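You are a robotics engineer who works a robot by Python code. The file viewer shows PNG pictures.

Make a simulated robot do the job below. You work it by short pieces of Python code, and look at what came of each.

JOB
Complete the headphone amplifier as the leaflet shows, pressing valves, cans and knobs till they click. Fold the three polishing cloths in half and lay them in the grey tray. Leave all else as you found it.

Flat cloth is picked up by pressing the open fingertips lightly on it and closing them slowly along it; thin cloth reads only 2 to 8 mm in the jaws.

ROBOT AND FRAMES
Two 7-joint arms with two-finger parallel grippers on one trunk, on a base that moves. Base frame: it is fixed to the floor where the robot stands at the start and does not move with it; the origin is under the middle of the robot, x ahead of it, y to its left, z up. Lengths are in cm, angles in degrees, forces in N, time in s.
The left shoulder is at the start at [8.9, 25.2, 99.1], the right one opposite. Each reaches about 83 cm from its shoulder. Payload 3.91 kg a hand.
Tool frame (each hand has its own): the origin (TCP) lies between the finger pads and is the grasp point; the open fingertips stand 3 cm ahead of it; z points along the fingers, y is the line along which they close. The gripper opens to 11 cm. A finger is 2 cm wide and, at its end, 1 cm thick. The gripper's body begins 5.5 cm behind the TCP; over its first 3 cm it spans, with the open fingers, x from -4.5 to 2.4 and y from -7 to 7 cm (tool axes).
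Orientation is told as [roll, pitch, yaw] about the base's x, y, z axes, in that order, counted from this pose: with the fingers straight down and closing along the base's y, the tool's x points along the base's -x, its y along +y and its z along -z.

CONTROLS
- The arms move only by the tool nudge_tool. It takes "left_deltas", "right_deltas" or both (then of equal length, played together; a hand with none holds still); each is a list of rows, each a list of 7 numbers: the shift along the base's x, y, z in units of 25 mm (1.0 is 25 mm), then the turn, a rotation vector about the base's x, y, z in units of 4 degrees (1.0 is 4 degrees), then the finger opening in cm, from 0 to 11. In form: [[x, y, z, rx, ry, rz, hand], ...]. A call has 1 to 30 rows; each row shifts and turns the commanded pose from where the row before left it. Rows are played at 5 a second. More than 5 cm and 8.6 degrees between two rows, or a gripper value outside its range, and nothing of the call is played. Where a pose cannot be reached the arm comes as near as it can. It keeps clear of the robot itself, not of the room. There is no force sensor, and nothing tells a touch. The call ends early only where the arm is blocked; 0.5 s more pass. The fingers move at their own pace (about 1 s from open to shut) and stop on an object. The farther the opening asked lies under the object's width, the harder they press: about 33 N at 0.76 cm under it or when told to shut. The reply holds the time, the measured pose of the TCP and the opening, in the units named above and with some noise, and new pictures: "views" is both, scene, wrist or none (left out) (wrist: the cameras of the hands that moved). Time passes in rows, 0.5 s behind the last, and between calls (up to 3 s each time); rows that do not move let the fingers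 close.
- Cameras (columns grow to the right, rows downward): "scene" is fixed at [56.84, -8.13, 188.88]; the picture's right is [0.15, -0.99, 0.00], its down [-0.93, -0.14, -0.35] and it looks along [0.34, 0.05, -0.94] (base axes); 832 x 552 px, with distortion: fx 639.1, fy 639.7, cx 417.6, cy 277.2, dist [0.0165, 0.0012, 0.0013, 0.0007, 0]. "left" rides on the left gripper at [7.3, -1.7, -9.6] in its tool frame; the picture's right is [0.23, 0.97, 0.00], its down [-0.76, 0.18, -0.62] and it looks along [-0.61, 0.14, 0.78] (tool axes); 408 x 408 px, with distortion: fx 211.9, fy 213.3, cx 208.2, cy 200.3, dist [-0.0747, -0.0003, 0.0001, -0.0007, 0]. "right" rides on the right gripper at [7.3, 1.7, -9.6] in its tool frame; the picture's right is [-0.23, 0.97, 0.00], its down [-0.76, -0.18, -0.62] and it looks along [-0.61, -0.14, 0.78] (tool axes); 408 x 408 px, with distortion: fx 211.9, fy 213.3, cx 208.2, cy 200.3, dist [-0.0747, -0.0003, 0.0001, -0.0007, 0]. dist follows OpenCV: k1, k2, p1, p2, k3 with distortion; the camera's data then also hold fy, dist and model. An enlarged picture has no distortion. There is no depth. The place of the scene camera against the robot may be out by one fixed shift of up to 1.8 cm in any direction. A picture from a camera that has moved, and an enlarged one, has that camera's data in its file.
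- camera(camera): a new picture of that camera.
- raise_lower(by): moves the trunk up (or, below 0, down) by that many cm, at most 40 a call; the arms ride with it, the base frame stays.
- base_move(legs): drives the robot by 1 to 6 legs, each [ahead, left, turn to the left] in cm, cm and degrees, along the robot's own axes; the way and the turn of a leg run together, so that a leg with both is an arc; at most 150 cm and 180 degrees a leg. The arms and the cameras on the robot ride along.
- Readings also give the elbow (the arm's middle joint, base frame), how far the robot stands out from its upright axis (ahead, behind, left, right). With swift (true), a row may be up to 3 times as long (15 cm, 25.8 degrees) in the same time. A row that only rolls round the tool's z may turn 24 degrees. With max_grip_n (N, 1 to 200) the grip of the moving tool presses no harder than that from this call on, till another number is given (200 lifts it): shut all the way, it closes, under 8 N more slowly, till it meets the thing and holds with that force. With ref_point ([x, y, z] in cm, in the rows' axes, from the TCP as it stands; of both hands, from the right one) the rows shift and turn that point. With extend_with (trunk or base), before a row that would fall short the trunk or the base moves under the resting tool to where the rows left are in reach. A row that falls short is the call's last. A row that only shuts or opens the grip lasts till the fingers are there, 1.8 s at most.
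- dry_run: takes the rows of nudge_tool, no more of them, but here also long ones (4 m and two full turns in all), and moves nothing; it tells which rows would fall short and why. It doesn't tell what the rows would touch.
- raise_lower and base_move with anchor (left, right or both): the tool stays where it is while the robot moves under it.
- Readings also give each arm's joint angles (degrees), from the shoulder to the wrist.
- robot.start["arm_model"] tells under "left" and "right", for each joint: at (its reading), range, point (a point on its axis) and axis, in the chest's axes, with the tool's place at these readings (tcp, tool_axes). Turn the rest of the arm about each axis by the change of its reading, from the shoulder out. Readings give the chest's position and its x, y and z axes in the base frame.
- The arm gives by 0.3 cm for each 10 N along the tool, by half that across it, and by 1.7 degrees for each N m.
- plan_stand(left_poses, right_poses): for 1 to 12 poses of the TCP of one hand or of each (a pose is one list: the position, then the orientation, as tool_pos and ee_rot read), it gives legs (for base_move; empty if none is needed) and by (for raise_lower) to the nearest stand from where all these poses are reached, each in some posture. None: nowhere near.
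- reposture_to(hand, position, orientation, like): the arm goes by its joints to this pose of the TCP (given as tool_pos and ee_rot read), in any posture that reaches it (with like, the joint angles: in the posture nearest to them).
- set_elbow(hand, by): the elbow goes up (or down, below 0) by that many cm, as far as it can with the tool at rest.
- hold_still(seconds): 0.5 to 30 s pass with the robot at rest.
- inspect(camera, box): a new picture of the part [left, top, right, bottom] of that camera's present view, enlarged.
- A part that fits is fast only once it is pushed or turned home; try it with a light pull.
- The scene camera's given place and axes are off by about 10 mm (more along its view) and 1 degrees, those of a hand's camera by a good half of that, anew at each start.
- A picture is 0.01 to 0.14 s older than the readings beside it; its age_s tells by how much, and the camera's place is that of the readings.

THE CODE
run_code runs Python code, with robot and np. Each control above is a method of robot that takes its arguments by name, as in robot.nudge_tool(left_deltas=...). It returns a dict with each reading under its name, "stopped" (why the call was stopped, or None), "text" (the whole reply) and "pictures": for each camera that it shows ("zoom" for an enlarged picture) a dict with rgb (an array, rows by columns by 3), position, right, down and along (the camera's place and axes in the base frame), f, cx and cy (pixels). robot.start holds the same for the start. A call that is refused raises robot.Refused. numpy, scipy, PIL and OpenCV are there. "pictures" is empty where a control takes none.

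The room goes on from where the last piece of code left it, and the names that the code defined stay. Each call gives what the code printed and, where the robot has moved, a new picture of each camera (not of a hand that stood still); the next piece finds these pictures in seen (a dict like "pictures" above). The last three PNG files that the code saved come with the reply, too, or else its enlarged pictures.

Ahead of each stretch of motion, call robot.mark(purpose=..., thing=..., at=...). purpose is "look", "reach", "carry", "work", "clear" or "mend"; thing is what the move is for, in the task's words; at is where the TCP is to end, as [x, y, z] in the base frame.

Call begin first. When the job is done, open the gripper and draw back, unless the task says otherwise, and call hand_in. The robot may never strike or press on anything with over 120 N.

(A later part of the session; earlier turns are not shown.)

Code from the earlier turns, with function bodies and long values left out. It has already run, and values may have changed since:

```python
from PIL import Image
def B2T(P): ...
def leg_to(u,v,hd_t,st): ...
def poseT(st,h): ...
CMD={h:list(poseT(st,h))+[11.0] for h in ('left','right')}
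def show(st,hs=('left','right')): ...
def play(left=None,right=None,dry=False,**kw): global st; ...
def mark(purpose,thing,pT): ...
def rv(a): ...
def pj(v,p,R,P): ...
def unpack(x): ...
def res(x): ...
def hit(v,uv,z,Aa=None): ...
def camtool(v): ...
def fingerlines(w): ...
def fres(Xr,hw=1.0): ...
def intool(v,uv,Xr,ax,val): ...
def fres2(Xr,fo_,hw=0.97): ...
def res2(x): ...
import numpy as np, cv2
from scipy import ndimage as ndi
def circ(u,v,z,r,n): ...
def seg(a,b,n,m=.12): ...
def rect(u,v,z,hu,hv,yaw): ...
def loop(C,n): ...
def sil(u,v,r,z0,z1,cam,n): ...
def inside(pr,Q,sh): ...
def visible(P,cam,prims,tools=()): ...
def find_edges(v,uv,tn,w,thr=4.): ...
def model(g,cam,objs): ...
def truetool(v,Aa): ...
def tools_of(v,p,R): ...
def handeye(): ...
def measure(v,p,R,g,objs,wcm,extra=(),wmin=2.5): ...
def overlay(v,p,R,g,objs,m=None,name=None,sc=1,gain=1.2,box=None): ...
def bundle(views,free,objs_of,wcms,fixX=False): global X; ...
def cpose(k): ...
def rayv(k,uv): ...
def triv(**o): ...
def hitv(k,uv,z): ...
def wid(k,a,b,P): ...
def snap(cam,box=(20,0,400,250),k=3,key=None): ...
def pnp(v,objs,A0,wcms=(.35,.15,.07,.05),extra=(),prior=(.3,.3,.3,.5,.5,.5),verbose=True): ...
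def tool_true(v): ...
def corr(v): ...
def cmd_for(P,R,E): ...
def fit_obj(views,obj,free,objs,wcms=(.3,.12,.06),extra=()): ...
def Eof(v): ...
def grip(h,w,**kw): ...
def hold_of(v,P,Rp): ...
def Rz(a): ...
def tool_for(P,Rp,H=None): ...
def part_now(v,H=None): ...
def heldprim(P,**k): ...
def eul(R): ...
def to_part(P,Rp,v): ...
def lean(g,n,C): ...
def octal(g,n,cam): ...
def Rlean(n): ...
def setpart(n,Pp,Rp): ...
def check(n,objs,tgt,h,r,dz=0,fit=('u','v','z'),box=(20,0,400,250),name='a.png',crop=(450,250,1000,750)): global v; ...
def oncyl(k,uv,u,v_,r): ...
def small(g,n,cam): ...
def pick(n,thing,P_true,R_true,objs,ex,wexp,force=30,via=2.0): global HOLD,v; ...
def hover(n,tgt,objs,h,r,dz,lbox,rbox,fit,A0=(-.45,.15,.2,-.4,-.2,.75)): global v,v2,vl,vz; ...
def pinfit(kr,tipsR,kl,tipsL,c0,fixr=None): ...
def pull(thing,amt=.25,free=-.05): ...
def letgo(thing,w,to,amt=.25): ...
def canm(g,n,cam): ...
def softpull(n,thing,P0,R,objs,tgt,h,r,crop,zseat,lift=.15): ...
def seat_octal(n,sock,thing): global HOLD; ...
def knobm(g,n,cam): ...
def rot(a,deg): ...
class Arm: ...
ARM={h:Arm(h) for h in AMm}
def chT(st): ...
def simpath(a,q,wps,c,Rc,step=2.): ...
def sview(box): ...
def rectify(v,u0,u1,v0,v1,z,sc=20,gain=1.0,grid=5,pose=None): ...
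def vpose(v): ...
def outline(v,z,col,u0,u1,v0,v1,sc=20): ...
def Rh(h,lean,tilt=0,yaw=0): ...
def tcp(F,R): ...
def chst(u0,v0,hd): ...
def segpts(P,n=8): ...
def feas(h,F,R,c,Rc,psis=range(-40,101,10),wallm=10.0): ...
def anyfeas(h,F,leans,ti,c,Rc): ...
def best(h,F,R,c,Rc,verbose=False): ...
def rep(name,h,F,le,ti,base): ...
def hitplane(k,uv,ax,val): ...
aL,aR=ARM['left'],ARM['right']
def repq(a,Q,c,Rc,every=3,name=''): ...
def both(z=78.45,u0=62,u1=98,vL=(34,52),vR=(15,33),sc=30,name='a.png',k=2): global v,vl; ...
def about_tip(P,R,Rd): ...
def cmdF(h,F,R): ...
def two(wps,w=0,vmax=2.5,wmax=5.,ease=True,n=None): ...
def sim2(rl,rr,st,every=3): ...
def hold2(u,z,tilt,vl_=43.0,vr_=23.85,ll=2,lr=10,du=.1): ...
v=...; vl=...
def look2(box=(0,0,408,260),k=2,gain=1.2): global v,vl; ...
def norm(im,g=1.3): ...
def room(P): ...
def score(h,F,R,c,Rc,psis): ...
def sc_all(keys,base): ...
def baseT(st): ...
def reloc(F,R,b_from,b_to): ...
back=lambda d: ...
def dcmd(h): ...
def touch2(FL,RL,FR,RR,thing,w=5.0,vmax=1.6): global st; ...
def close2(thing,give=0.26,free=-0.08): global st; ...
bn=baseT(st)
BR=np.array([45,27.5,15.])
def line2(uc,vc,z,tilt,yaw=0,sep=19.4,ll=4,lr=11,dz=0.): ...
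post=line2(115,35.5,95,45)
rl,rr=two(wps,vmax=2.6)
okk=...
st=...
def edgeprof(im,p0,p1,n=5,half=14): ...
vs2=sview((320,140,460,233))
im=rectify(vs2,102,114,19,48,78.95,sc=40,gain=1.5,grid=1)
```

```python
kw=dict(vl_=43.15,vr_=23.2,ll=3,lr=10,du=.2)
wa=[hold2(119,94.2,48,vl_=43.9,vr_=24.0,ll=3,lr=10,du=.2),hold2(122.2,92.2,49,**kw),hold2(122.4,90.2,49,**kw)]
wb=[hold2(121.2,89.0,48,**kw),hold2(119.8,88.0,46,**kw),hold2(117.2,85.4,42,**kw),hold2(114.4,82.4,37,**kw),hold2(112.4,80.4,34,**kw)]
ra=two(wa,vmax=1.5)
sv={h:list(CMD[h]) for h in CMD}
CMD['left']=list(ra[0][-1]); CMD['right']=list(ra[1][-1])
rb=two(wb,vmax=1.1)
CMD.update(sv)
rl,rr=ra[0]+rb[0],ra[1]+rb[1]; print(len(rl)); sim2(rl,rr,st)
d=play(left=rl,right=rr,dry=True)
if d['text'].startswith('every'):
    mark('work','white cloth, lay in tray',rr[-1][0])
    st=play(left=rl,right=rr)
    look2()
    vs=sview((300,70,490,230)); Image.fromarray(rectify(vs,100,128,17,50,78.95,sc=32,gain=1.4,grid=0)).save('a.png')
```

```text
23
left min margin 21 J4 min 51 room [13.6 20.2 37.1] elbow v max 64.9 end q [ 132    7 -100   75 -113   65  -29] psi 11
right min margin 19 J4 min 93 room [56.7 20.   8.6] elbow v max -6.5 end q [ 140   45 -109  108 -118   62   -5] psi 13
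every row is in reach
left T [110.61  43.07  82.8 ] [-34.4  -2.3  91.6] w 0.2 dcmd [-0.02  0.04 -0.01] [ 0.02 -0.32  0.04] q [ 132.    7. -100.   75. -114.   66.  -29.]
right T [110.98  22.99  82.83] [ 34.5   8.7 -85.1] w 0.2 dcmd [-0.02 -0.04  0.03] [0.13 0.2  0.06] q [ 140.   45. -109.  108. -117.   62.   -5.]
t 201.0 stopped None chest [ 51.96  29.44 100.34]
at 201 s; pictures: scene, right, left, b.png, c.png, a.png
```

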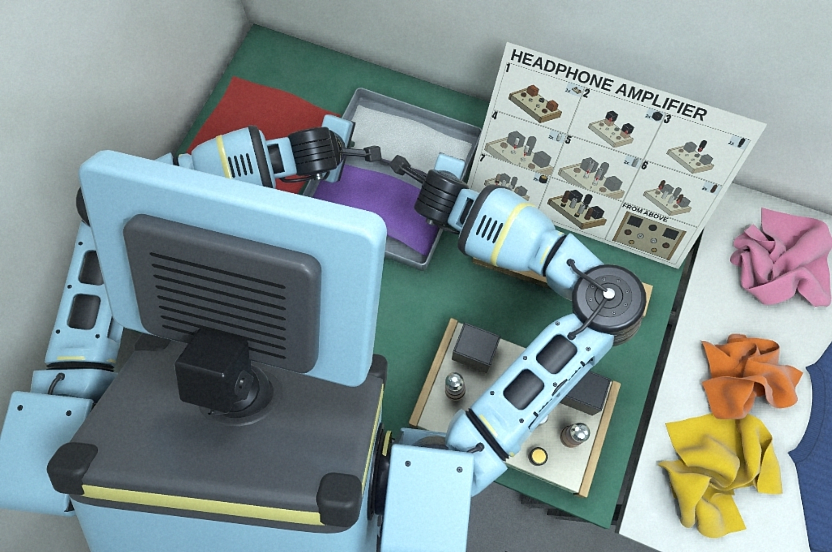

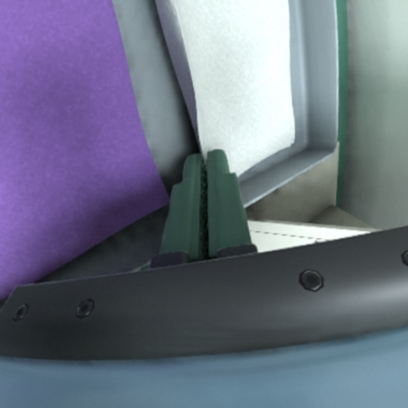

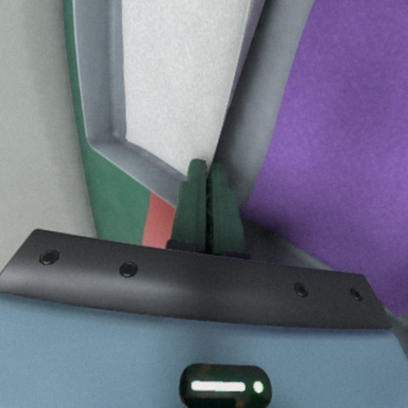

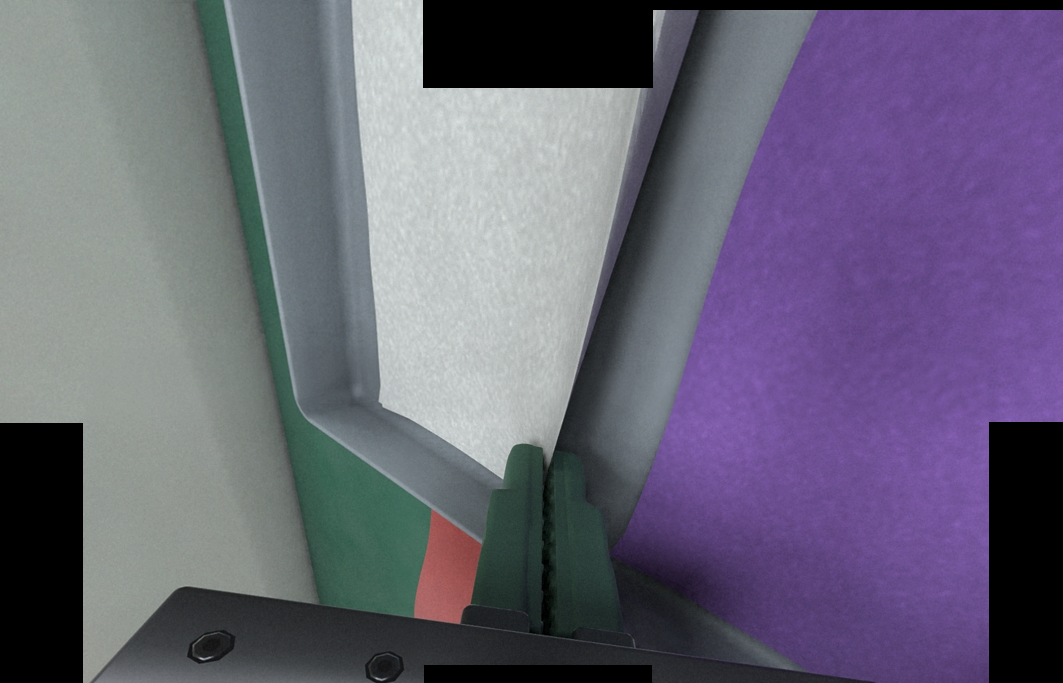

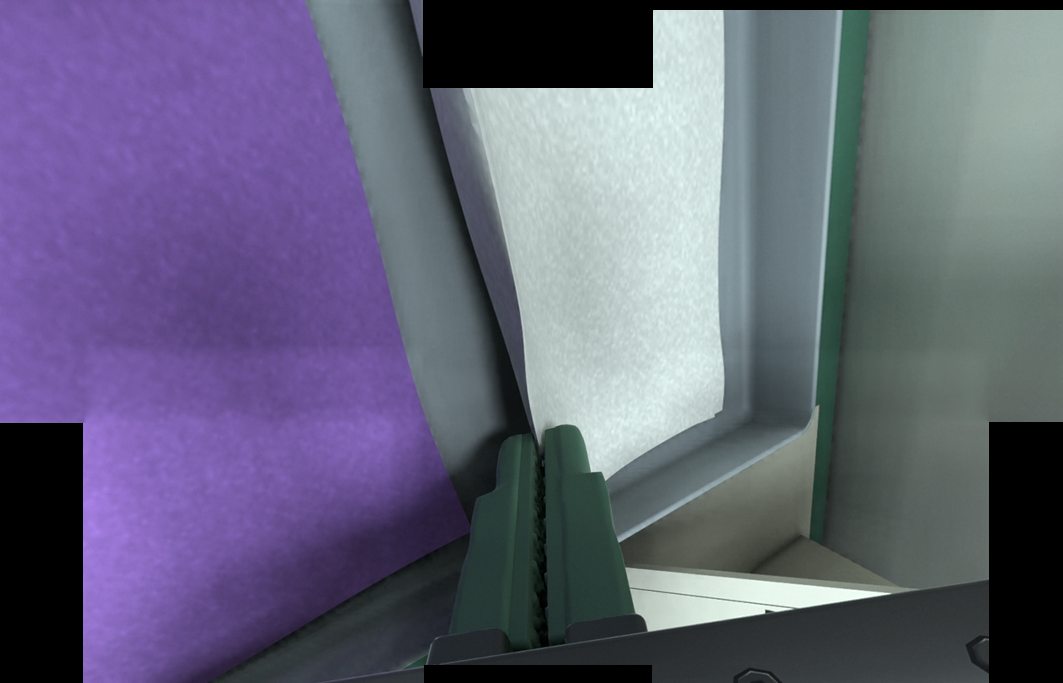

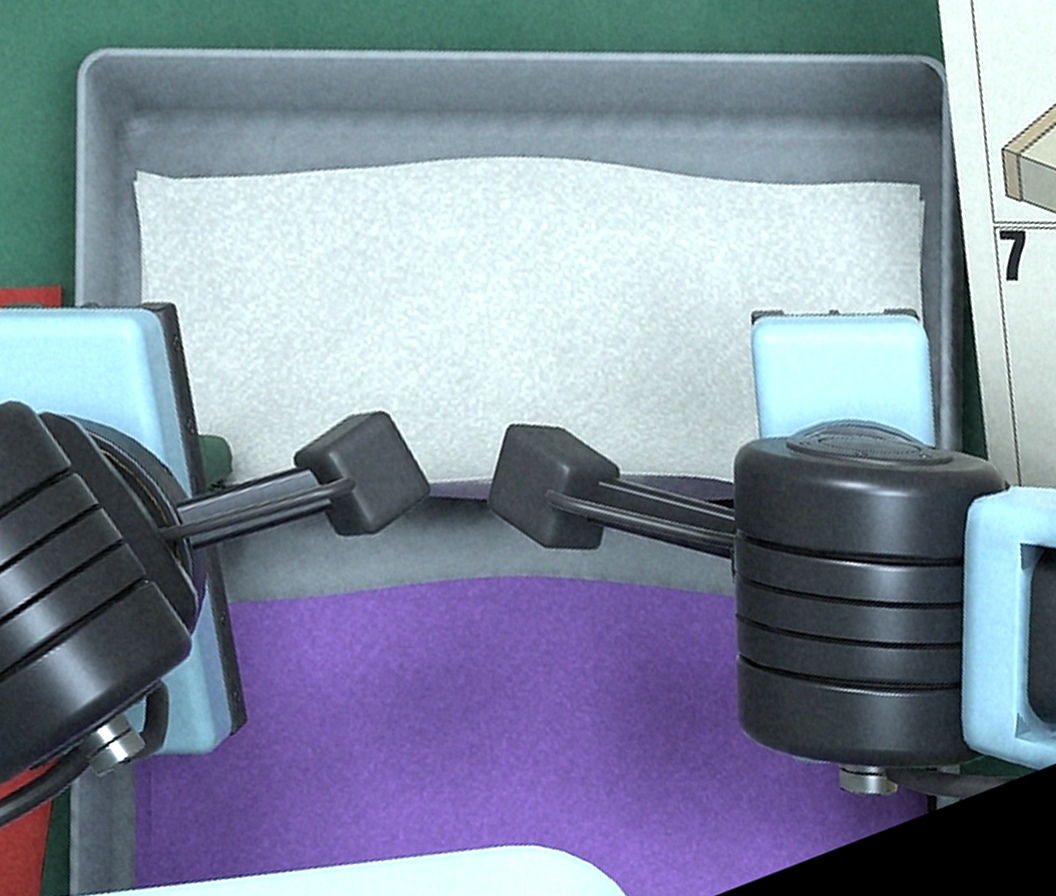

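```python
c,Rc=chT(st); qn={h:np.array(st[h+'_joint angles']) for h in ARM}
e=hold2(112.4,80.4,34,**kw)
FLr=np.array([107.8,70.5,78.45]); FRr=np.array([107.05,50.9,78.45])
for ll,lr in ((10,18),(12,20),(14,22)):
    print('=== lean',ll,lr)
    RLr=Rh('left',ll,0,-2); RRr=Rh('right',lr,0,-2)
    up=hold2(108.3,87,20,vl_=45,vr_=25.3,ll=5,lr=12)
    Q=simpath(aR,qn['right'],[(tcp(back(4)[2],e[3]),e[3]),(tcp(up[2],up[3]),up[3]),(tcp(FRr+[0,-10,9],RRr),RRr),(tcp(FRr+[0,0,5],RRr),RRr),(tcp(FRr,RRr),RRr),(tcp(FRr+[0,0,11],RRr),RRr),(tcp(FRr+[1,-6,16],Rh('right',lr,15)),Rh('right',lr,15))],c,Rc)
    repq(aR,Q,c,Rc,every=5)
    qu=simpath(aL,qn['left'],[(tcp(back(4)[0],e[1]),e[1]),(tcp(up[0],up[1]),up[1])],c,Rc)[-1]
    for ps in (40,48):
        q1=[q for q in aL.sols(tcp(up[0],up[1]),up[1],c,Rc,ps) if q[5]>0 and q[0]>60][0]
        print('elbow dz',aL.world(q1,c,Rc)[2][3]-aL.world(qu,c,Rc)[2][3])
        Q=simpath(aL,q1,[(tcp(FLr+[0,-10,9],RLr),RLr),(tcp(FLr+[0,0,5],RLr),RLr),(tcp(FLr,RLr),RLr),(tcp(FLr+[0,0,11],RLr),RLr),(tcp(FLr+[1,-6,16],Rh('left',ll,15)),Rh('left',ll,15))],c,Rc)
        repq(aL,np.vstack([q1,Q]),c,Rc,every=6,name='psi %d'%ps)
```

```text
=== lean 10 18
 right
  tcp [110.  23.  84.] q [ 141   46 -108  110 -116   64   -5] m 29 psi 13 el [ 90.  -9. 105.] room [59.2 20.9  9. ]
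  tcp [107.  25.  90.] q [ 146   44 -103  104  -92   71  -15] m 24 psi 10 el [ 90.  -8. 108.] room [57.8 20.9 10.8]
  tcp [107.  34.  90.] q [142  28 -98  86 -79  73 -17] m 28 psi 10 el [ 92.   1. 107.] room [49.4 20.9 11.3]
  tcp [107.  43.  89.] q [138  12 -96  66 -72  75 -21] m 32 psi 9 el [ 93.  10. 106.] room [41.1 20.9 10.3]
  tcp [107.  50.  85.] q [133  -1 -97  50 -73  73 -24] m 22 psi 9 el [ 91.  18. 103.] room [34.4 20.9  9.6]
  tcp [107.  50.  87.] q [135  -1 -96  49 -72  75 -24] m 22 psi 9 el [ 91.  18. 104.] room [34.4 20.9 10.1]
  tcp [107.  47.  95.] q [143   6 -95  59 -74  76 -21] m 27 psi 11 el [ 91.  14. 109.] room [37.4 20.9 11.5]
  tcp [107.  44.  97.] q [148  12 -97  71 -79  74 -18] m 22 psi 13 el [ 91.  10. 111.] room [40.4 20.9 12.1]
elbow dz [-1.84 -3.22  7.57]
psi 40 left
  tcp [107.  45.  90.] q [ 155    2 -121   70  -70   64  -43] m 15 psi 40 el [ 76.  61. 114.] room [17.9 27.3 41.6]
  tcp [108.  56.  90.] q [ 150    6 -122   53  -64   81  -67] m 20 psi 36 el [ 77.  63. 111.] room [15.4 26.1 52.3]
  tcp [108.  67.  88.] q [ 144   10 -125   42  -65   85  -82] m 22 psi 35 el [ 77.  66. 108.] room [12.7 24.7 53.4]
  tcp [108.  70.  83.] q [ 140   12 -126   40  -66   81  -85] m 21 psi 35 el [ 77.  67. 105.] room [11.3 23.6 53.6]
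  tcp [108.  68.  94.] q [ 149   12 -124   41  -64   87  -84] m 21 psi 34 el [ 76.  67. 111.] room [12.  25.9 53.7]
  tcp [108.  64.  97.] q [ 157   15 -123   58  -67   77  -69] m 13 psi 35 el [ 73.  68. 115.] room [10.7 27.7 53.8]
elbow dz [-2.39 -4.68  9.15]
psi 48 left
  tcp [107.  45.  90.] q [ 158   -1 -128   70  -63   59  -45] m 12 psi 48 el [ 76.  59. 115.] room [19.4 28.  41.6]
  tcp [108.  56.  90.] q [ 152    4 -129   53  -57   79  -68] m 18 psi 43 el [ 77.  62. 112.] room [16.3 26.6 52.2]
  tcp [108.  67.  88.] q [ 146    9 -131   42  -58   83  -83] m 16 psi 42 el [ 77.  65. 109.] room [13.3 25.1 53.3]
  tcp [108.  70.  83.] q [ 142   11 -132   40  -60   79  -86] m 15 psi 42 el [ 77.  67. 106.] room [11.8 23.6 53.5]
  tcp [108.  68.  94.] q [ 151   10 -131   41  -58   85  -85] m 16 psi 41 el [ 76.  66. 111.] room [12.6 26.3 53.6]
  tcp [108.  64.  97.] q [ 160   13 -130   58  -60   74  -71] m 10 psi 42 el [ 73.  67. 116.] room [11.7 28.3 53.8]
=== lean 12 20
 right
  tcp [110.  23.  84.] q [ 141   46 -108  110 -116   64   -5] m 29 psi 13 el [ 90.  -9. 105.] room [59.2 20.9  9. ]
  tcp [107.  25.  90.] q [ 146   44 -103  104  -92   71  -15] m 24 psi 10 el [ 90.  -8. 108.] room [57.8 20.9 10.8]
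  tcp [107.  34.  90.] q [142  29 -98  86 -79  72 -17] m 28 psi 9 el [ 92.   0. 107.] room [49.9 20.9 11.1]
  tcp [107.  43.  89.] q [137  14 -95  67 -72  73 -20] m 33 psi 8 el [ 93.   9. 105.] room [41.8 20.9 10.2]
  tcp [107.  50.  85.] q [133   1 -96  52 -73  71 -24] m 24 psi 8 el [ 92.  17. 103.] room [35.1 20.9  9.4]
  tcp [107.  50.  87.] q [134   1 -95  51 -72  73 -24] m 24 psi 8 el [ 91.  17. 104.] room [35.1 20.9  9.9]
  tcp [107.  47.  95.] q [143   7 -95  61 -74  74 -21] m 27 psi 11 el [ 91.  13. 109.] room [38.1 20.9 11.4]
  tcp [107.  44.  97.] q [147  14 -96  72 -79  72 -18] m 23 psi 13 el [ 91.   9. 111.] room [41.1 20.9 12.1]
elbow dz [-1.84 -3.22  7.57]
psi 40 left
  tcp [107.  45.  90.] q [ 155    2 -121   70  -70   64  -43] m 15 psi 40 el [ 76.  61. 114.] room [17.9 27.3 41.6]
  tcp [108.  56.  90.] q [ 150    5 -123   53  -64   82  -66] m 20 psi 37 el [ 77.  63. 111.] room [15.7 26.2 51.8]
  tcp [108.  67.  88.] q [ 145    9 -126   43  -66   85  -81] m 21 psi 36 el [ 77.  66. 108.] room [12.9 24.8 53.4]
  tcp [108.  70.  83.] q [ 141   12 -127   42  -67   81  -83] m 20 psi 36 el [ 77.  67. 106.] room [11.5 23.5 53.6]
  tcp [108.  68.  94.] q [ 150   11 -125   42  -65   87  -83] m 20 psi 35 el [ 76.  66. 111.] room [12.2 26.  53.7]
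  tcp [108.  64.  97.] q [ 158   14 -124   58  -68   77  -68] m 12 psi 36 el [ 73.  67. 115.] room [11.2 27.8 53.8]
elbow dz [-2.39 -4.68  9.15]
psi 48 left
  tcp [107.  45.  90.] q [ 158   -1 -128   70  -63   59  -45] m 12 psi 48 el [ 76.  59. 115.] room [19.4 28.  41.6]
  tcp [108.  56.  90.] q [ 153    3 -129   53  -58   79  -68] m 17 psi 44 el [ 77.  62. 112.] room [16.7 26.7 51.7]
  tcp [108.  67.  88.] q [ 147    8 -132   43  -59   83  -82] m 15 psi 43 el [ 77.  65. 109.] room [13.6 25.2 53.3]
  tcp [108.  70.  83.] q [ 142   10 -134   42  -61   79  -84] m 13 psi 43 el [ 77.  66. 106.] room [12.1 23.5 53.4]
  tcp [108.  68.  94.] q [ 152   10 -132   42  -59   85  -84] m 15 psi 42 el [ 76.  66. 112.] room [12.9 26.4 53.6]
  tcp [108.  64.  97.] q [ 160   12 -131   58  -61   74  -70] m 10 psi 43 el [ 73.  66. 116.] room [12.2 28.4 53.8]
=== lean 14 22
 right
  tcp [110.  23.  84.] q [ 141   46 -108  110 -116   64   -5] m 29 psi 13 el [ 90.  -9. 105.] room [59.2 20.9  9. ]
  tcp [107.  25.  90.] q [ 146   44 -103  104  -92   71  -15] m 24 psi 10 el [ 90.  -8. 108.] room [57.8 20.9 10.8]
  tcp [107.  34.  90.] q [142  30 -98  87 -79  71 -17] m 28 psi 9 el [ 92.  -0. 107.] room [50.3 20.9 10.9]
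  tcp [107.  43.  89.] q [137  15 -95  69 -72  71 -20] m 33 psi 7 el [ 93.   8. 105.] room [42.5 20.9 10.1]
  tcp [107.  50.  85.] q [132   3 -96  54 -73  68 -23] m 26 psi 8 el [ 92.  16. 102.] room [35.8 20.9  9.2]
  tcp [107.  50.  87.] q [134   3 -95  54 -72  70 -23] m 26 psi 8 el [ 92.  16. 103.] room [35.8 20.9  9.7]
  tcp [107.  47.  95.] q [143   9 -94  63 -74  72 -20] m 27 psi 10 el [ 92.  12. 108.] room [38.8 20.9 11.3]
  tcp [107.  44.  97.] q [147  15 -96  74 -79  70 -18] m 23 psi 12 el [ 92.   8. 110.] room [41.8 20.9 12. ]
elbow dz [-1.84 -3.22  7.57]
psi 40 left
  tcp [107.  45.  90.] q [ 155    2 -121   70  -70   64  -43] m 15 psi 40 el [ 76.  61. 114.] room [17.9 27.3 41.6]
  tcp [108.  56.  90.] q [ 150    4 -123   54  -65   82  -66] m 20 psi 38 el [ 77.  62. 111.] room [16.1 26.2 51.3]
  tcp [108.  66.  88.] q [ 145    9 -127   44  -67   85  -80] m 20 psi 37 el [ 77.  65. 108.] room [13.2 24.9 53.3]
  tcp [108.  70.  83.] q [ 141   11 -128   43  -68   81  -82] m 19 psi 37 el [ 77.  67. 106.] room [11.7 23.3 53.5]
  tcp [108.  68.  94.] q [ 150   11 -126   43  -66   86  -82] m 20 psi 37 el [ 76.  66. 111.] room [12.5 26.1 53.6]
  tcp [108.  64.  97.] q [ 158   13 -125   58  -69   77  -67] m 12 psi 37 el [ 73.  67. 115.] room [11.6 27.9 53.8]
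elbow dz [-2.39 -4.68  9.15]
psi 48 left
  tcp [107.  45.  90.] q [ 158   -1 -128   70  -63   59  -45] m 12 psi 48 el [ 76.  59. 115.] room [19.4 28.  41.6]
  tcp [108.  56.  90.] q [ 153    2 -130   54  -58   79  -67] m 17 psi 45 el [ 77.  61. 112.] room [17.1 26.7 51.2]
  tcp [108.  66.  88.] q [ 147    7 -133   44  -60   83  -81] m 14 psi 44 el [ 77.  65. 109.] room [13.9 25.3 53.2]
  tcp [108.  70.  83.] q [ 143   10 -135   43  -62   78  -83] m 12 psi 44 el [ 77.  66. 107.] room [12.4 23.3 53.4]
  tcp [108.  68.  94.] q [ 152    9 -133   43  -60   84  -83] m 14 psi 43 el [ 76.  65. 112.] room [13.2 26.5 53.6]
  tcp [108.  64.  97.] q [ 161   11 -132   58  -62   74  -68] m 9 psi 44 el [ 73.  66. 116.] room [12.7 28.4 53.8]
at 201 s; pictures: none, as the robot has not moved
```

```python
op=[(CMD['left'][0],CMD['left'][1],1.8)],[(CMD['right'][0],CMD['right'][1],1.8)]
rl,rr=two([back(1.5)+(1.8,),back(4)+(1.8,),up+(5,)],vmax=1.8,wmax=6)
mark('clear','white cloth',rr[-1][0])
st=play(left=op[0]+rl,right=op[1]+rr)
look2()
vs=sview((300,70,490,230)); Image.fromarray(rectify(vs,100,128,17,50,78.95,sc=32,gain=1.4,grid=0)).save('a.png')
mark('reach','red cloth',tcp(FRr+[0,0,4.5],Rh('right',18)))
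st=robot.set_elbow(hand='left',by=9.5); show(st); c,Rc=chT(st)
print(st['stopped'],'psi',aL.psi(np.array(st['left_joint angles']),c,Rc),B2T(np.array(st['left_elbow'])))
RLr=Rh('left',10,0,-2); RRr=Rh('right',18,0,-2)
rl,rr=two([line2(107.6,48,87.6,6,-1,19.7,8,15)+(5,),(FLr+[0,-2.5,6.5],RLr,FRr+[0,-2.5,6.5],RRr,5),(FLr+[0,0,3.5],RLr,FRr+[0,0,3.5],RRr,5)],vmax=2.8)
print(len(rl)); sim2(rl,rr,st); d=play(left=rl,right=rr,dry=True)
```

```text
left T [107.03  44.82  89.77] [-20.   -4.4  91.5] w 4.98 dcmd [-0.04  0.05  0.03] [-0.1   0.11 -0.08] q [138.   8. -94.  72. -96.  82. -40.]
right T [107.62  25.07  89.75] [ 20.7  11.6 -86.4] w 5.02 dcmd [-0.03  0.04  0.04] [ 0.05 -0.01  0.18] q [ 146.   43. -102.  103.  -92.   71.  -15.]
t 203.2 stopped None chest [ 51.95  29.43 100.38]
left T [107.07  44.84  89.76] [-20.   -4.6  91.7] w 4.98 dcmd [-0.01  0.08  0.02] [0.1  0.12 0.12] q [ 159.   -0. -129.   71.  -62.   59.  -45.]
right T [107.62  25.05  89.7 ] [ 20.8  11.6 -86.4] w 5.02 dcmd [-0.02  0.02 -0.01] [ 0.06 -0.11  0.16] q [ 146.   43. -102.  103.  -92.   71.  -15.]
t 204.6 stopped None chest [ 51.95  29.43 100.37]
None psi 48.66959588918244 [ 75.59  59.23 115.62]
11
left min margin 11 J4 min 42 room [11.6 24.5 42.9] elbow v max 66.9 end q [ 144   11 -133   42  -59   80  -86] psi 42
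right min margin 21 J4 min 47 room [34.1 20.9  9.6] elbow v max 18.1 end q [132  -2 -96  47 -74  73 -24] psi 8
every row is in reach
at 205 s; pictures: scene, right, left, b.png, c.png, a.png
```

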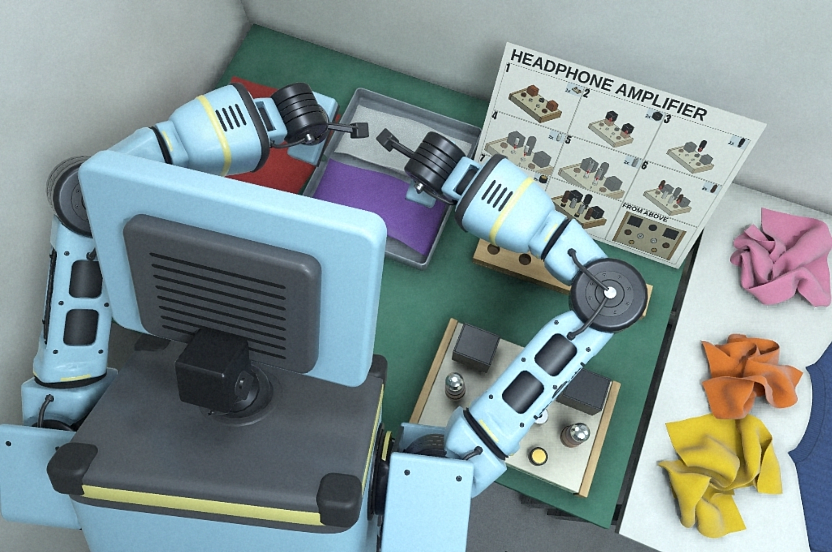

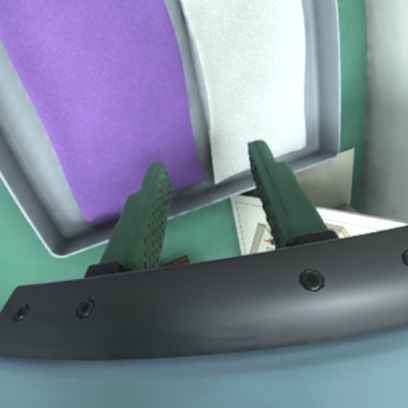

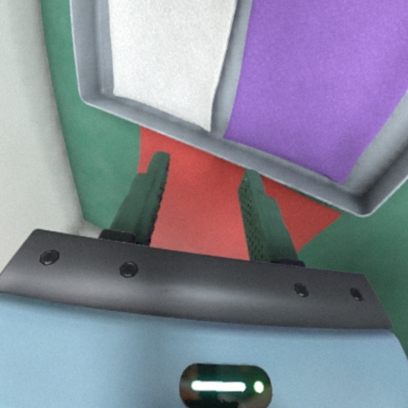

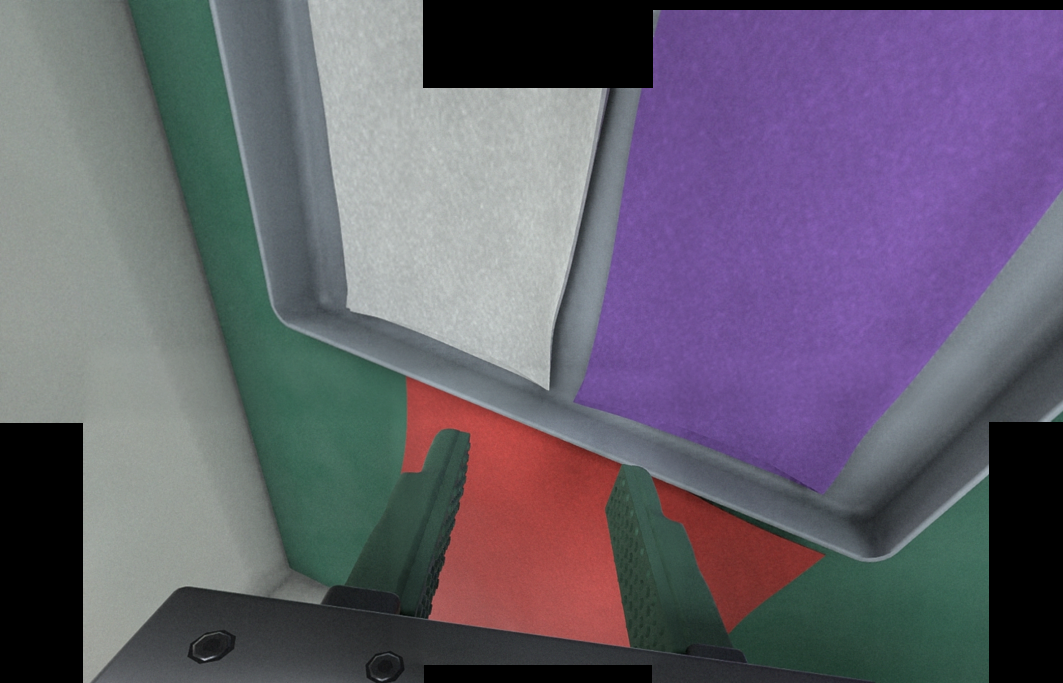

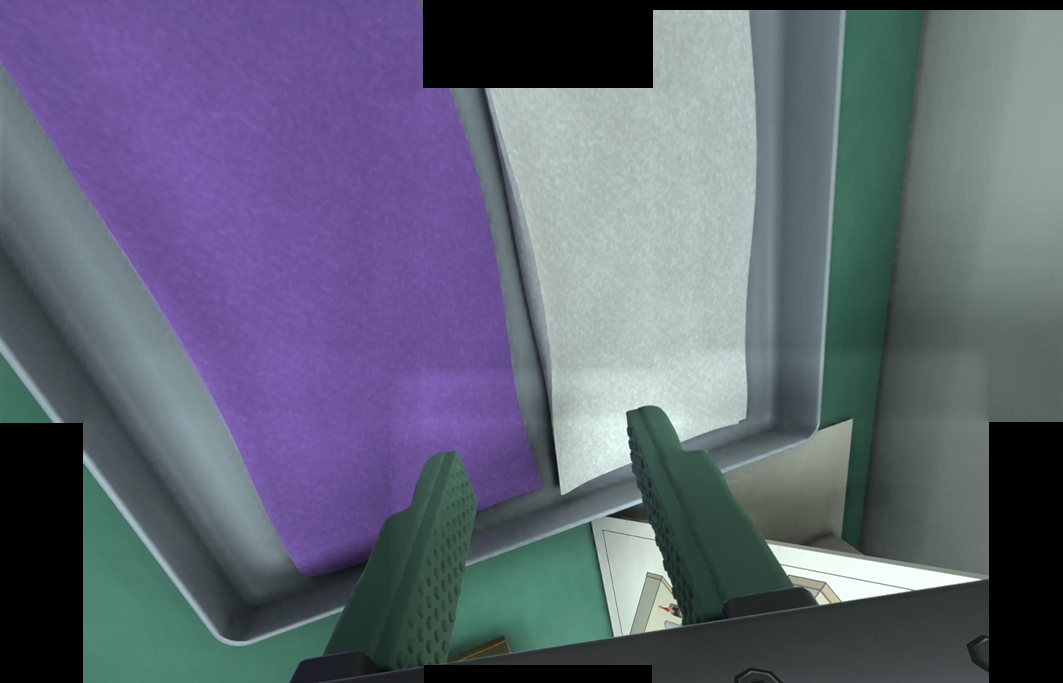

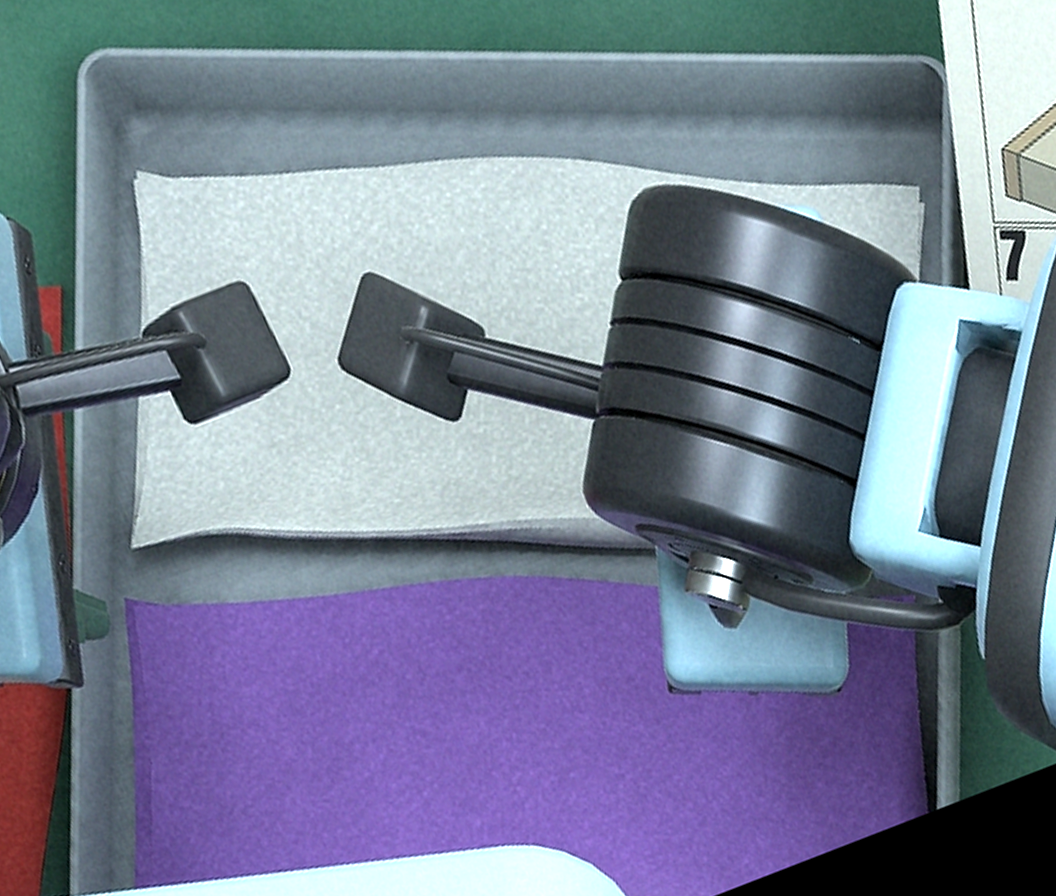

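```python
mark('reach','red cloth',rr[-1][0])
st=play(left=rl,right=rr); print(B2T(np.array(st['left_elbow'])))
both(u0=90,u1=125,vL=(61,80),vR=(43,61))
```

```text
left T [107.41  70.01  84.85] [-0.1 -9.7 88.1] w 4.98 dcmd [-0.07 -0.    0.02] [-0.1  -0.04  0.21] q [ 140.   14. -120.   42.  -70.   84.  -84.]
right T [107.47  50.29  84.66] [  0.4  18.1 -92.6] w 5.02 dcmd [-0.   -0.03  0.01] [-0.22 -0.13  0.08] q [132.  -2. -94.  48. -76.  74. -24.]
t 207.3 stopped None chest [ 51.94  29.43 100.42]
[ 76.58  68.08 105.8 ]
at 207 s; pictures: scene, right, left, a.png, b.png, c.png
```

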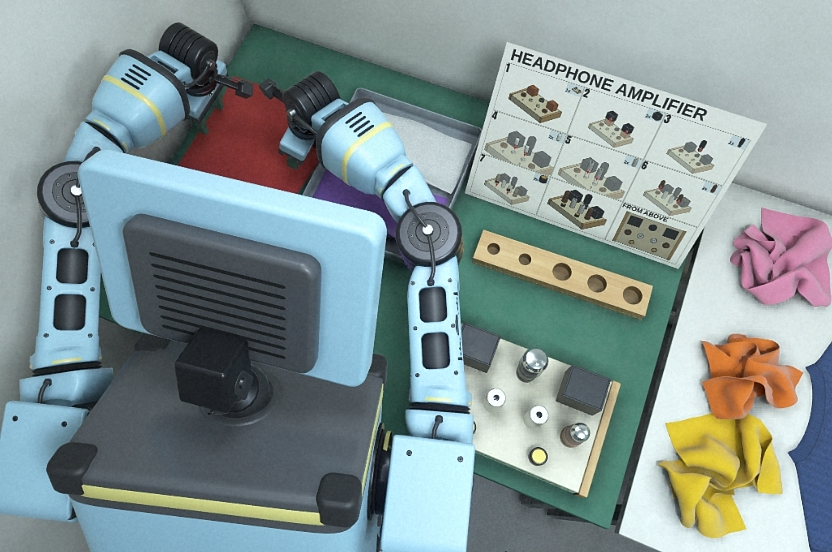

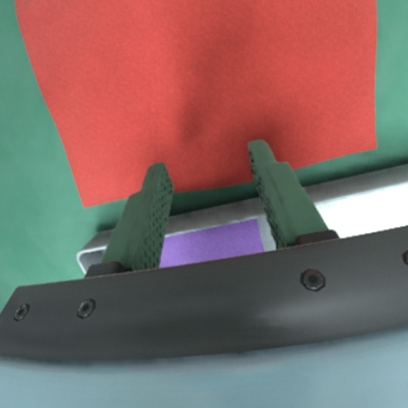

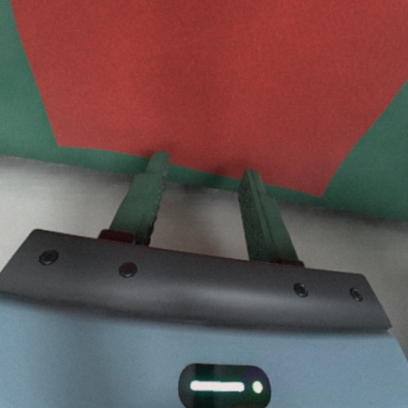

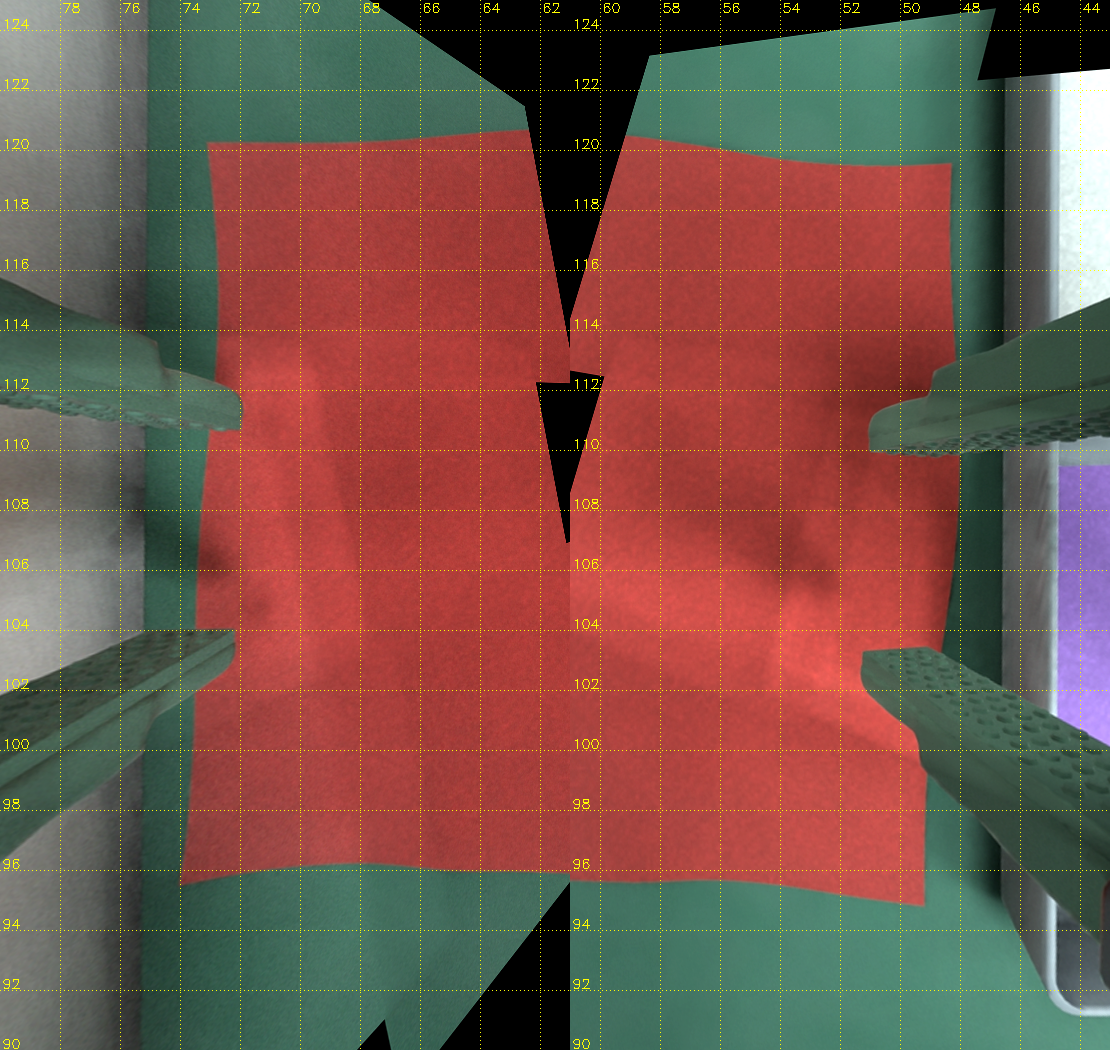

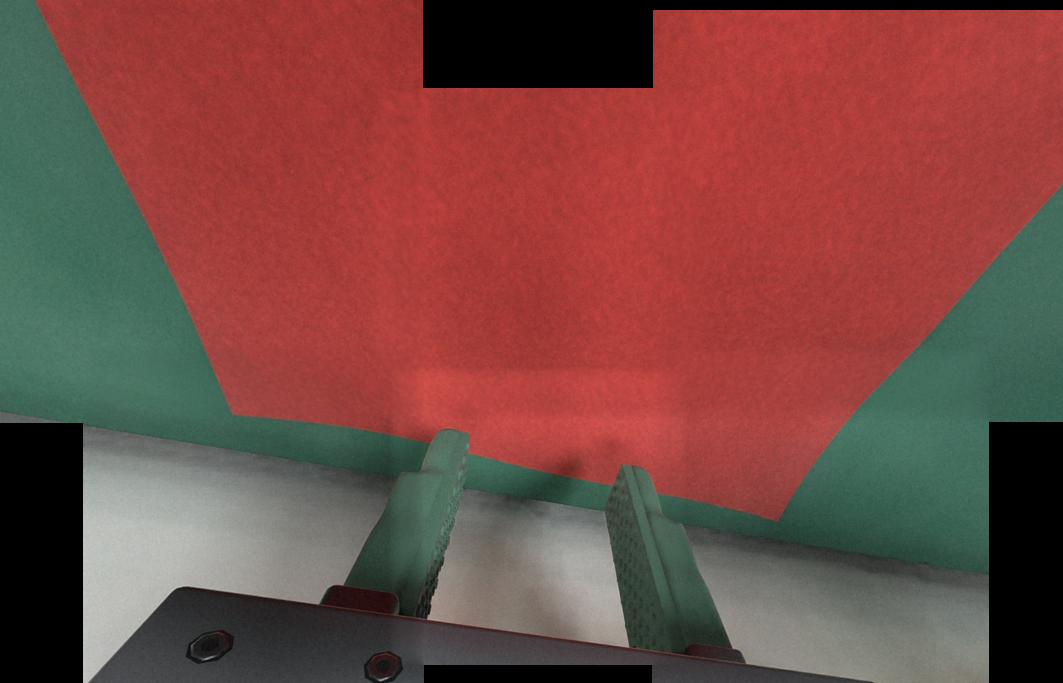

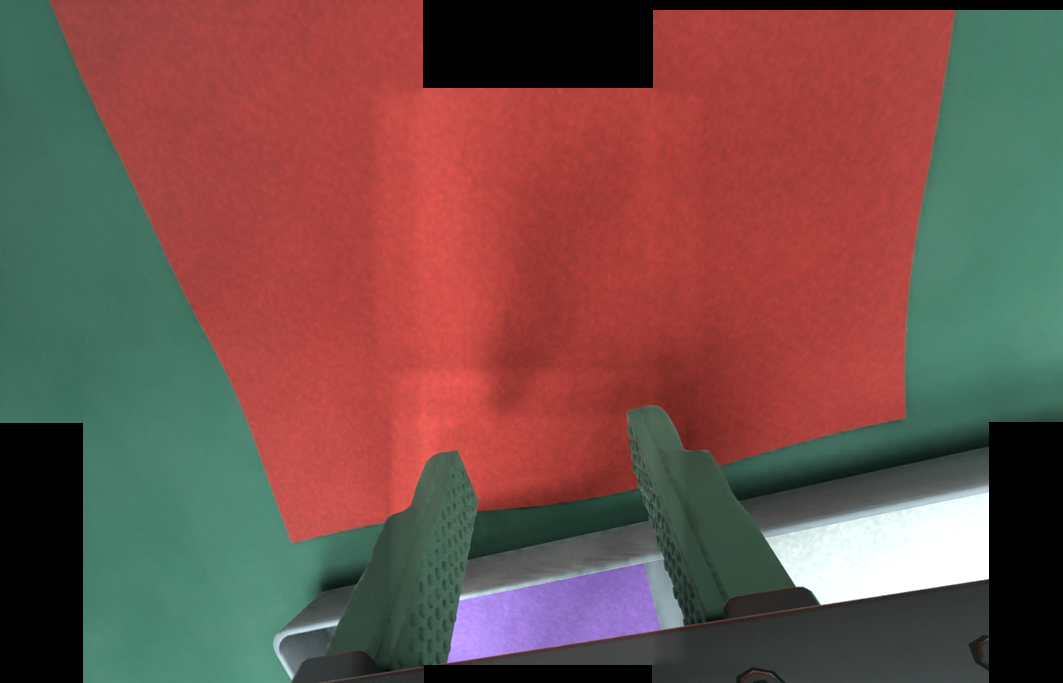

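```python
FLr=np.array([108.13,70.5,78.45]); FRr=np.array([107.3,50.85,78.45])
if touch2(FLr,RLr,FRr,RRr,'red cloth',vmax=1.3):
    print(B2T(np.array(st['left_elbow'])))
    both(u0=90,u1=125,vL=(61,80),vR=(43,61))
```

```text
left min margin 26 J4 min 40 room [10.7 21.8 53.6] elbow v max 67.8 end q [ 137   13 -121   41  -71   81  -84] psi 30
right min margin 21 J4 min 47 room [34.2 20.9  8.8] elbow v max 18.1 end q [129  -2 -96  47 -77  71 -25] psi 6
every row is in reach
left T [107.79  70.01  81.39] [-0.1 -9.7 88.1] w 4.98 dcmd [-0.02  0.    0.06] [-0.1  -0.04  0.21] q [ 137.   13. -121.   41.  -72.   81.  -84.]
right T [107.71  50.24  81.32] [  0.4  18.1 -92.6] w 5.02 dcmd [-0.   -0.03  0.04] [-0.22 -0.13  0.08] q [129.  -2. -95.  47. -77.  71. -25.]
t 208.8 stopped None chest [ 51.93  29.43 100.42]
[ 77.06  67.79 103.81]
at 209 s; pictures: scene, right, left, a.png, b.png, c.png
```

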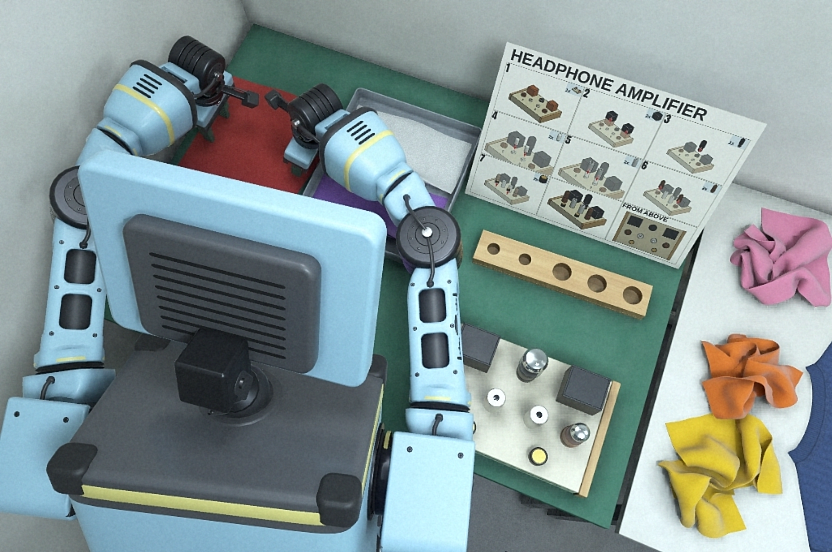

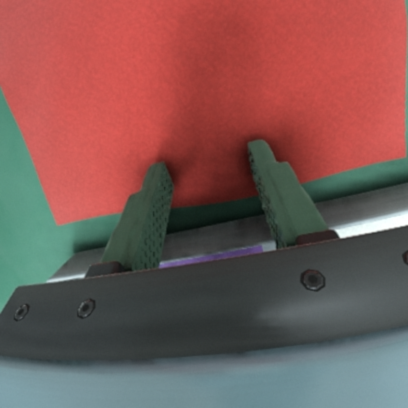

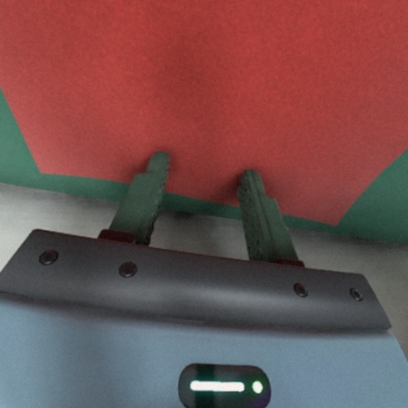

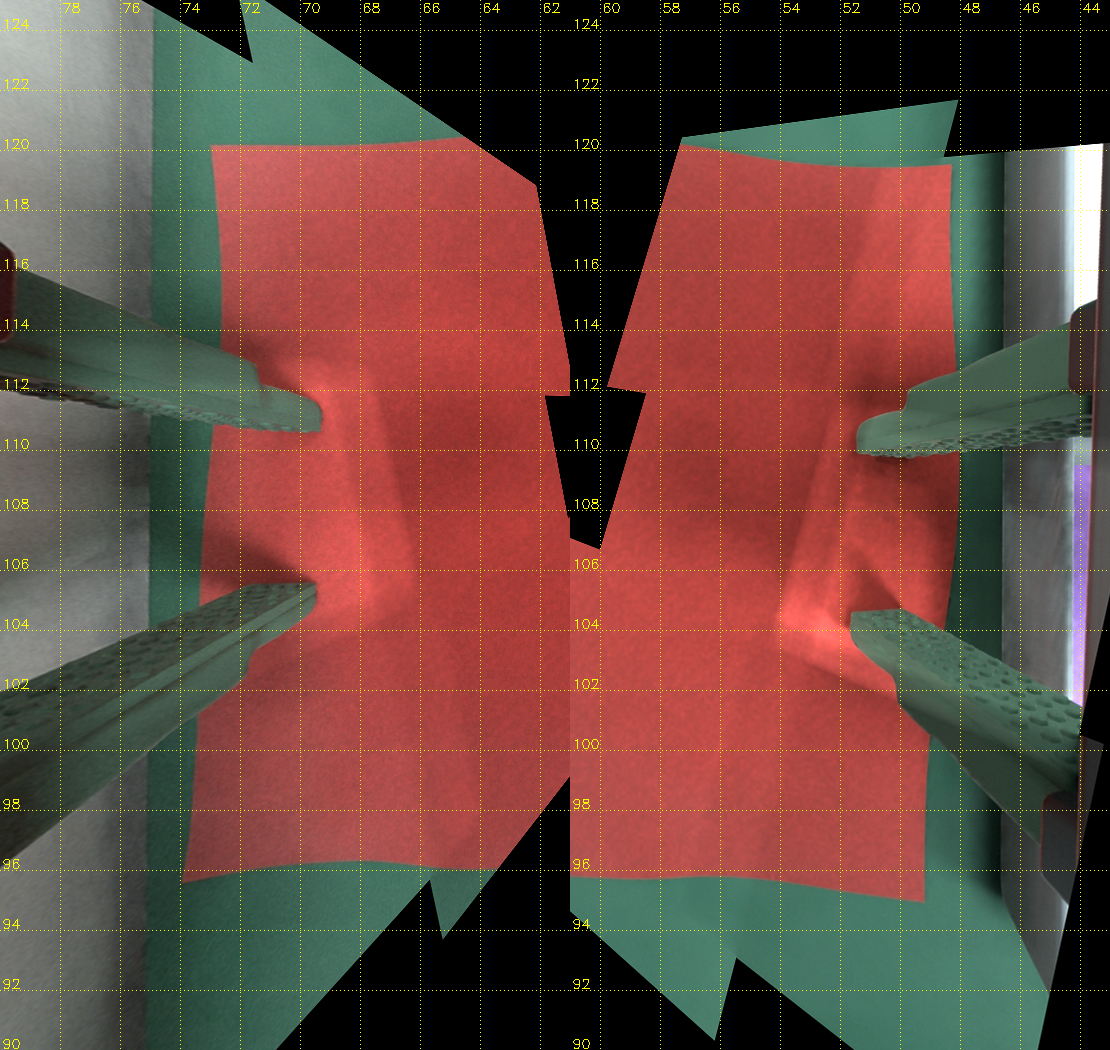

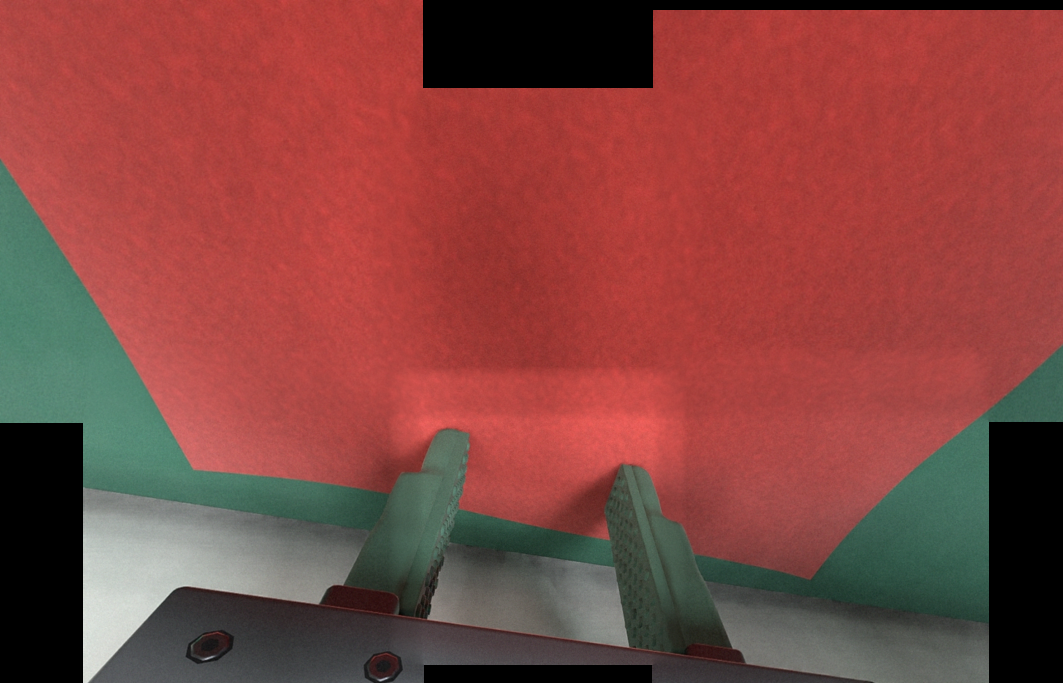

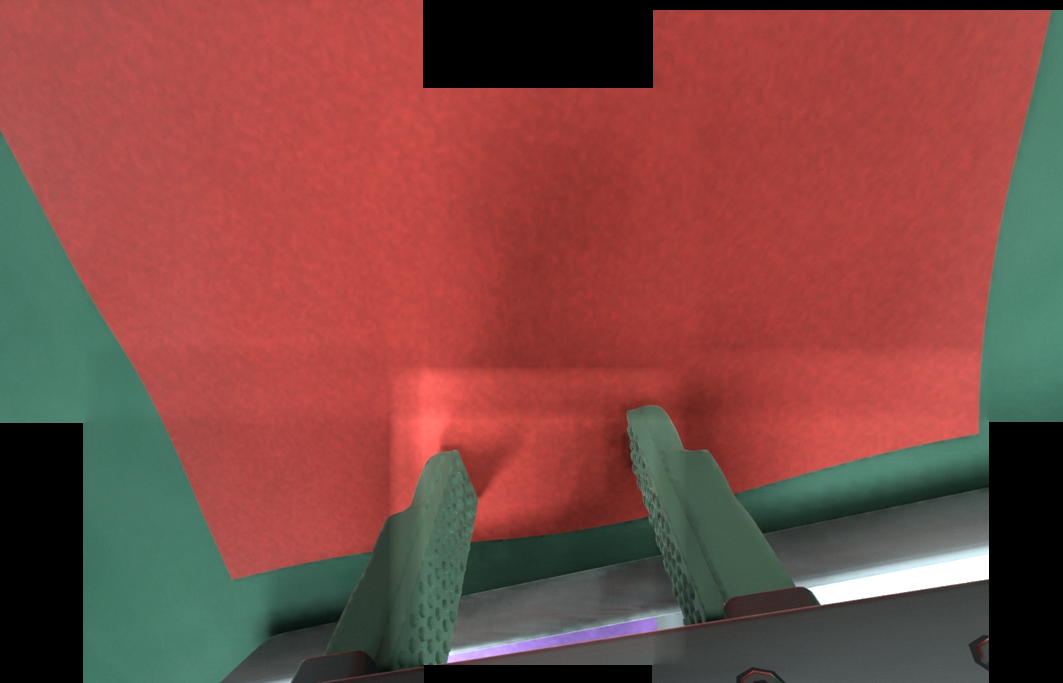

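```python
mark('work','red cloth, pinch',CMD['right'][0]+[0,0,-.2])
st=play(left=[(CMD['left'][0]+[0,0,-.2],CMD['left'][1],5)],right=[(CMD['right'][0]+[0,0,-.2],CMD['right'][1],5)])
if min(dcmd('left')[0][2],dcmd('right')[0][2])>0.09:
    close2('red cloth',give=0.21,free=0.01)
both(u0=90,u1=125,vL=(61,80),vR=(43,61))
```

```text
left T [107.78  70.01  81.38] [-0.1 -9.7 88.1] w 4.98 dcmd [-0.03  0.    0.25] [-0.1  -0.04  0.21] q [ 137.   13. -121.   41.  -72.   81.  -84.]
right T [107.69  50.24  81.28] [  0.5  18.2 -92.6] w 4.98 dcmd [-0.02 -0.03  0.2 ] [-0.12 -0.23  0.04] q [128.  -2. -95.  47. -77.  71. -25.]
t 209.2 stopped None chest [ 51.91  29.42 100.42]
left T [107.78  69.93  81.37] [-0.3 -9.7 88. ] w 0.2 dcmd [-0.03 -0.08  0.21] [-0.11 -0.23  0.08] q [ 137.   14. -120.   41.  -72.   81.  -83.]
right T [107.67  50.26  81.26] [  0.5  18.6 -92.7] w 0.2 dcmd [-0.04 -0.01  0.2 ] [ 0.28 -0.06 -0.06] q [128.  -1. -95.  48. -78.  70. -24.]
t 214.4 stopped None chest [ 51.9   29.41 100.42]
at 214 s; pictures: scene, right, left, a.png, b.png, c.png
```

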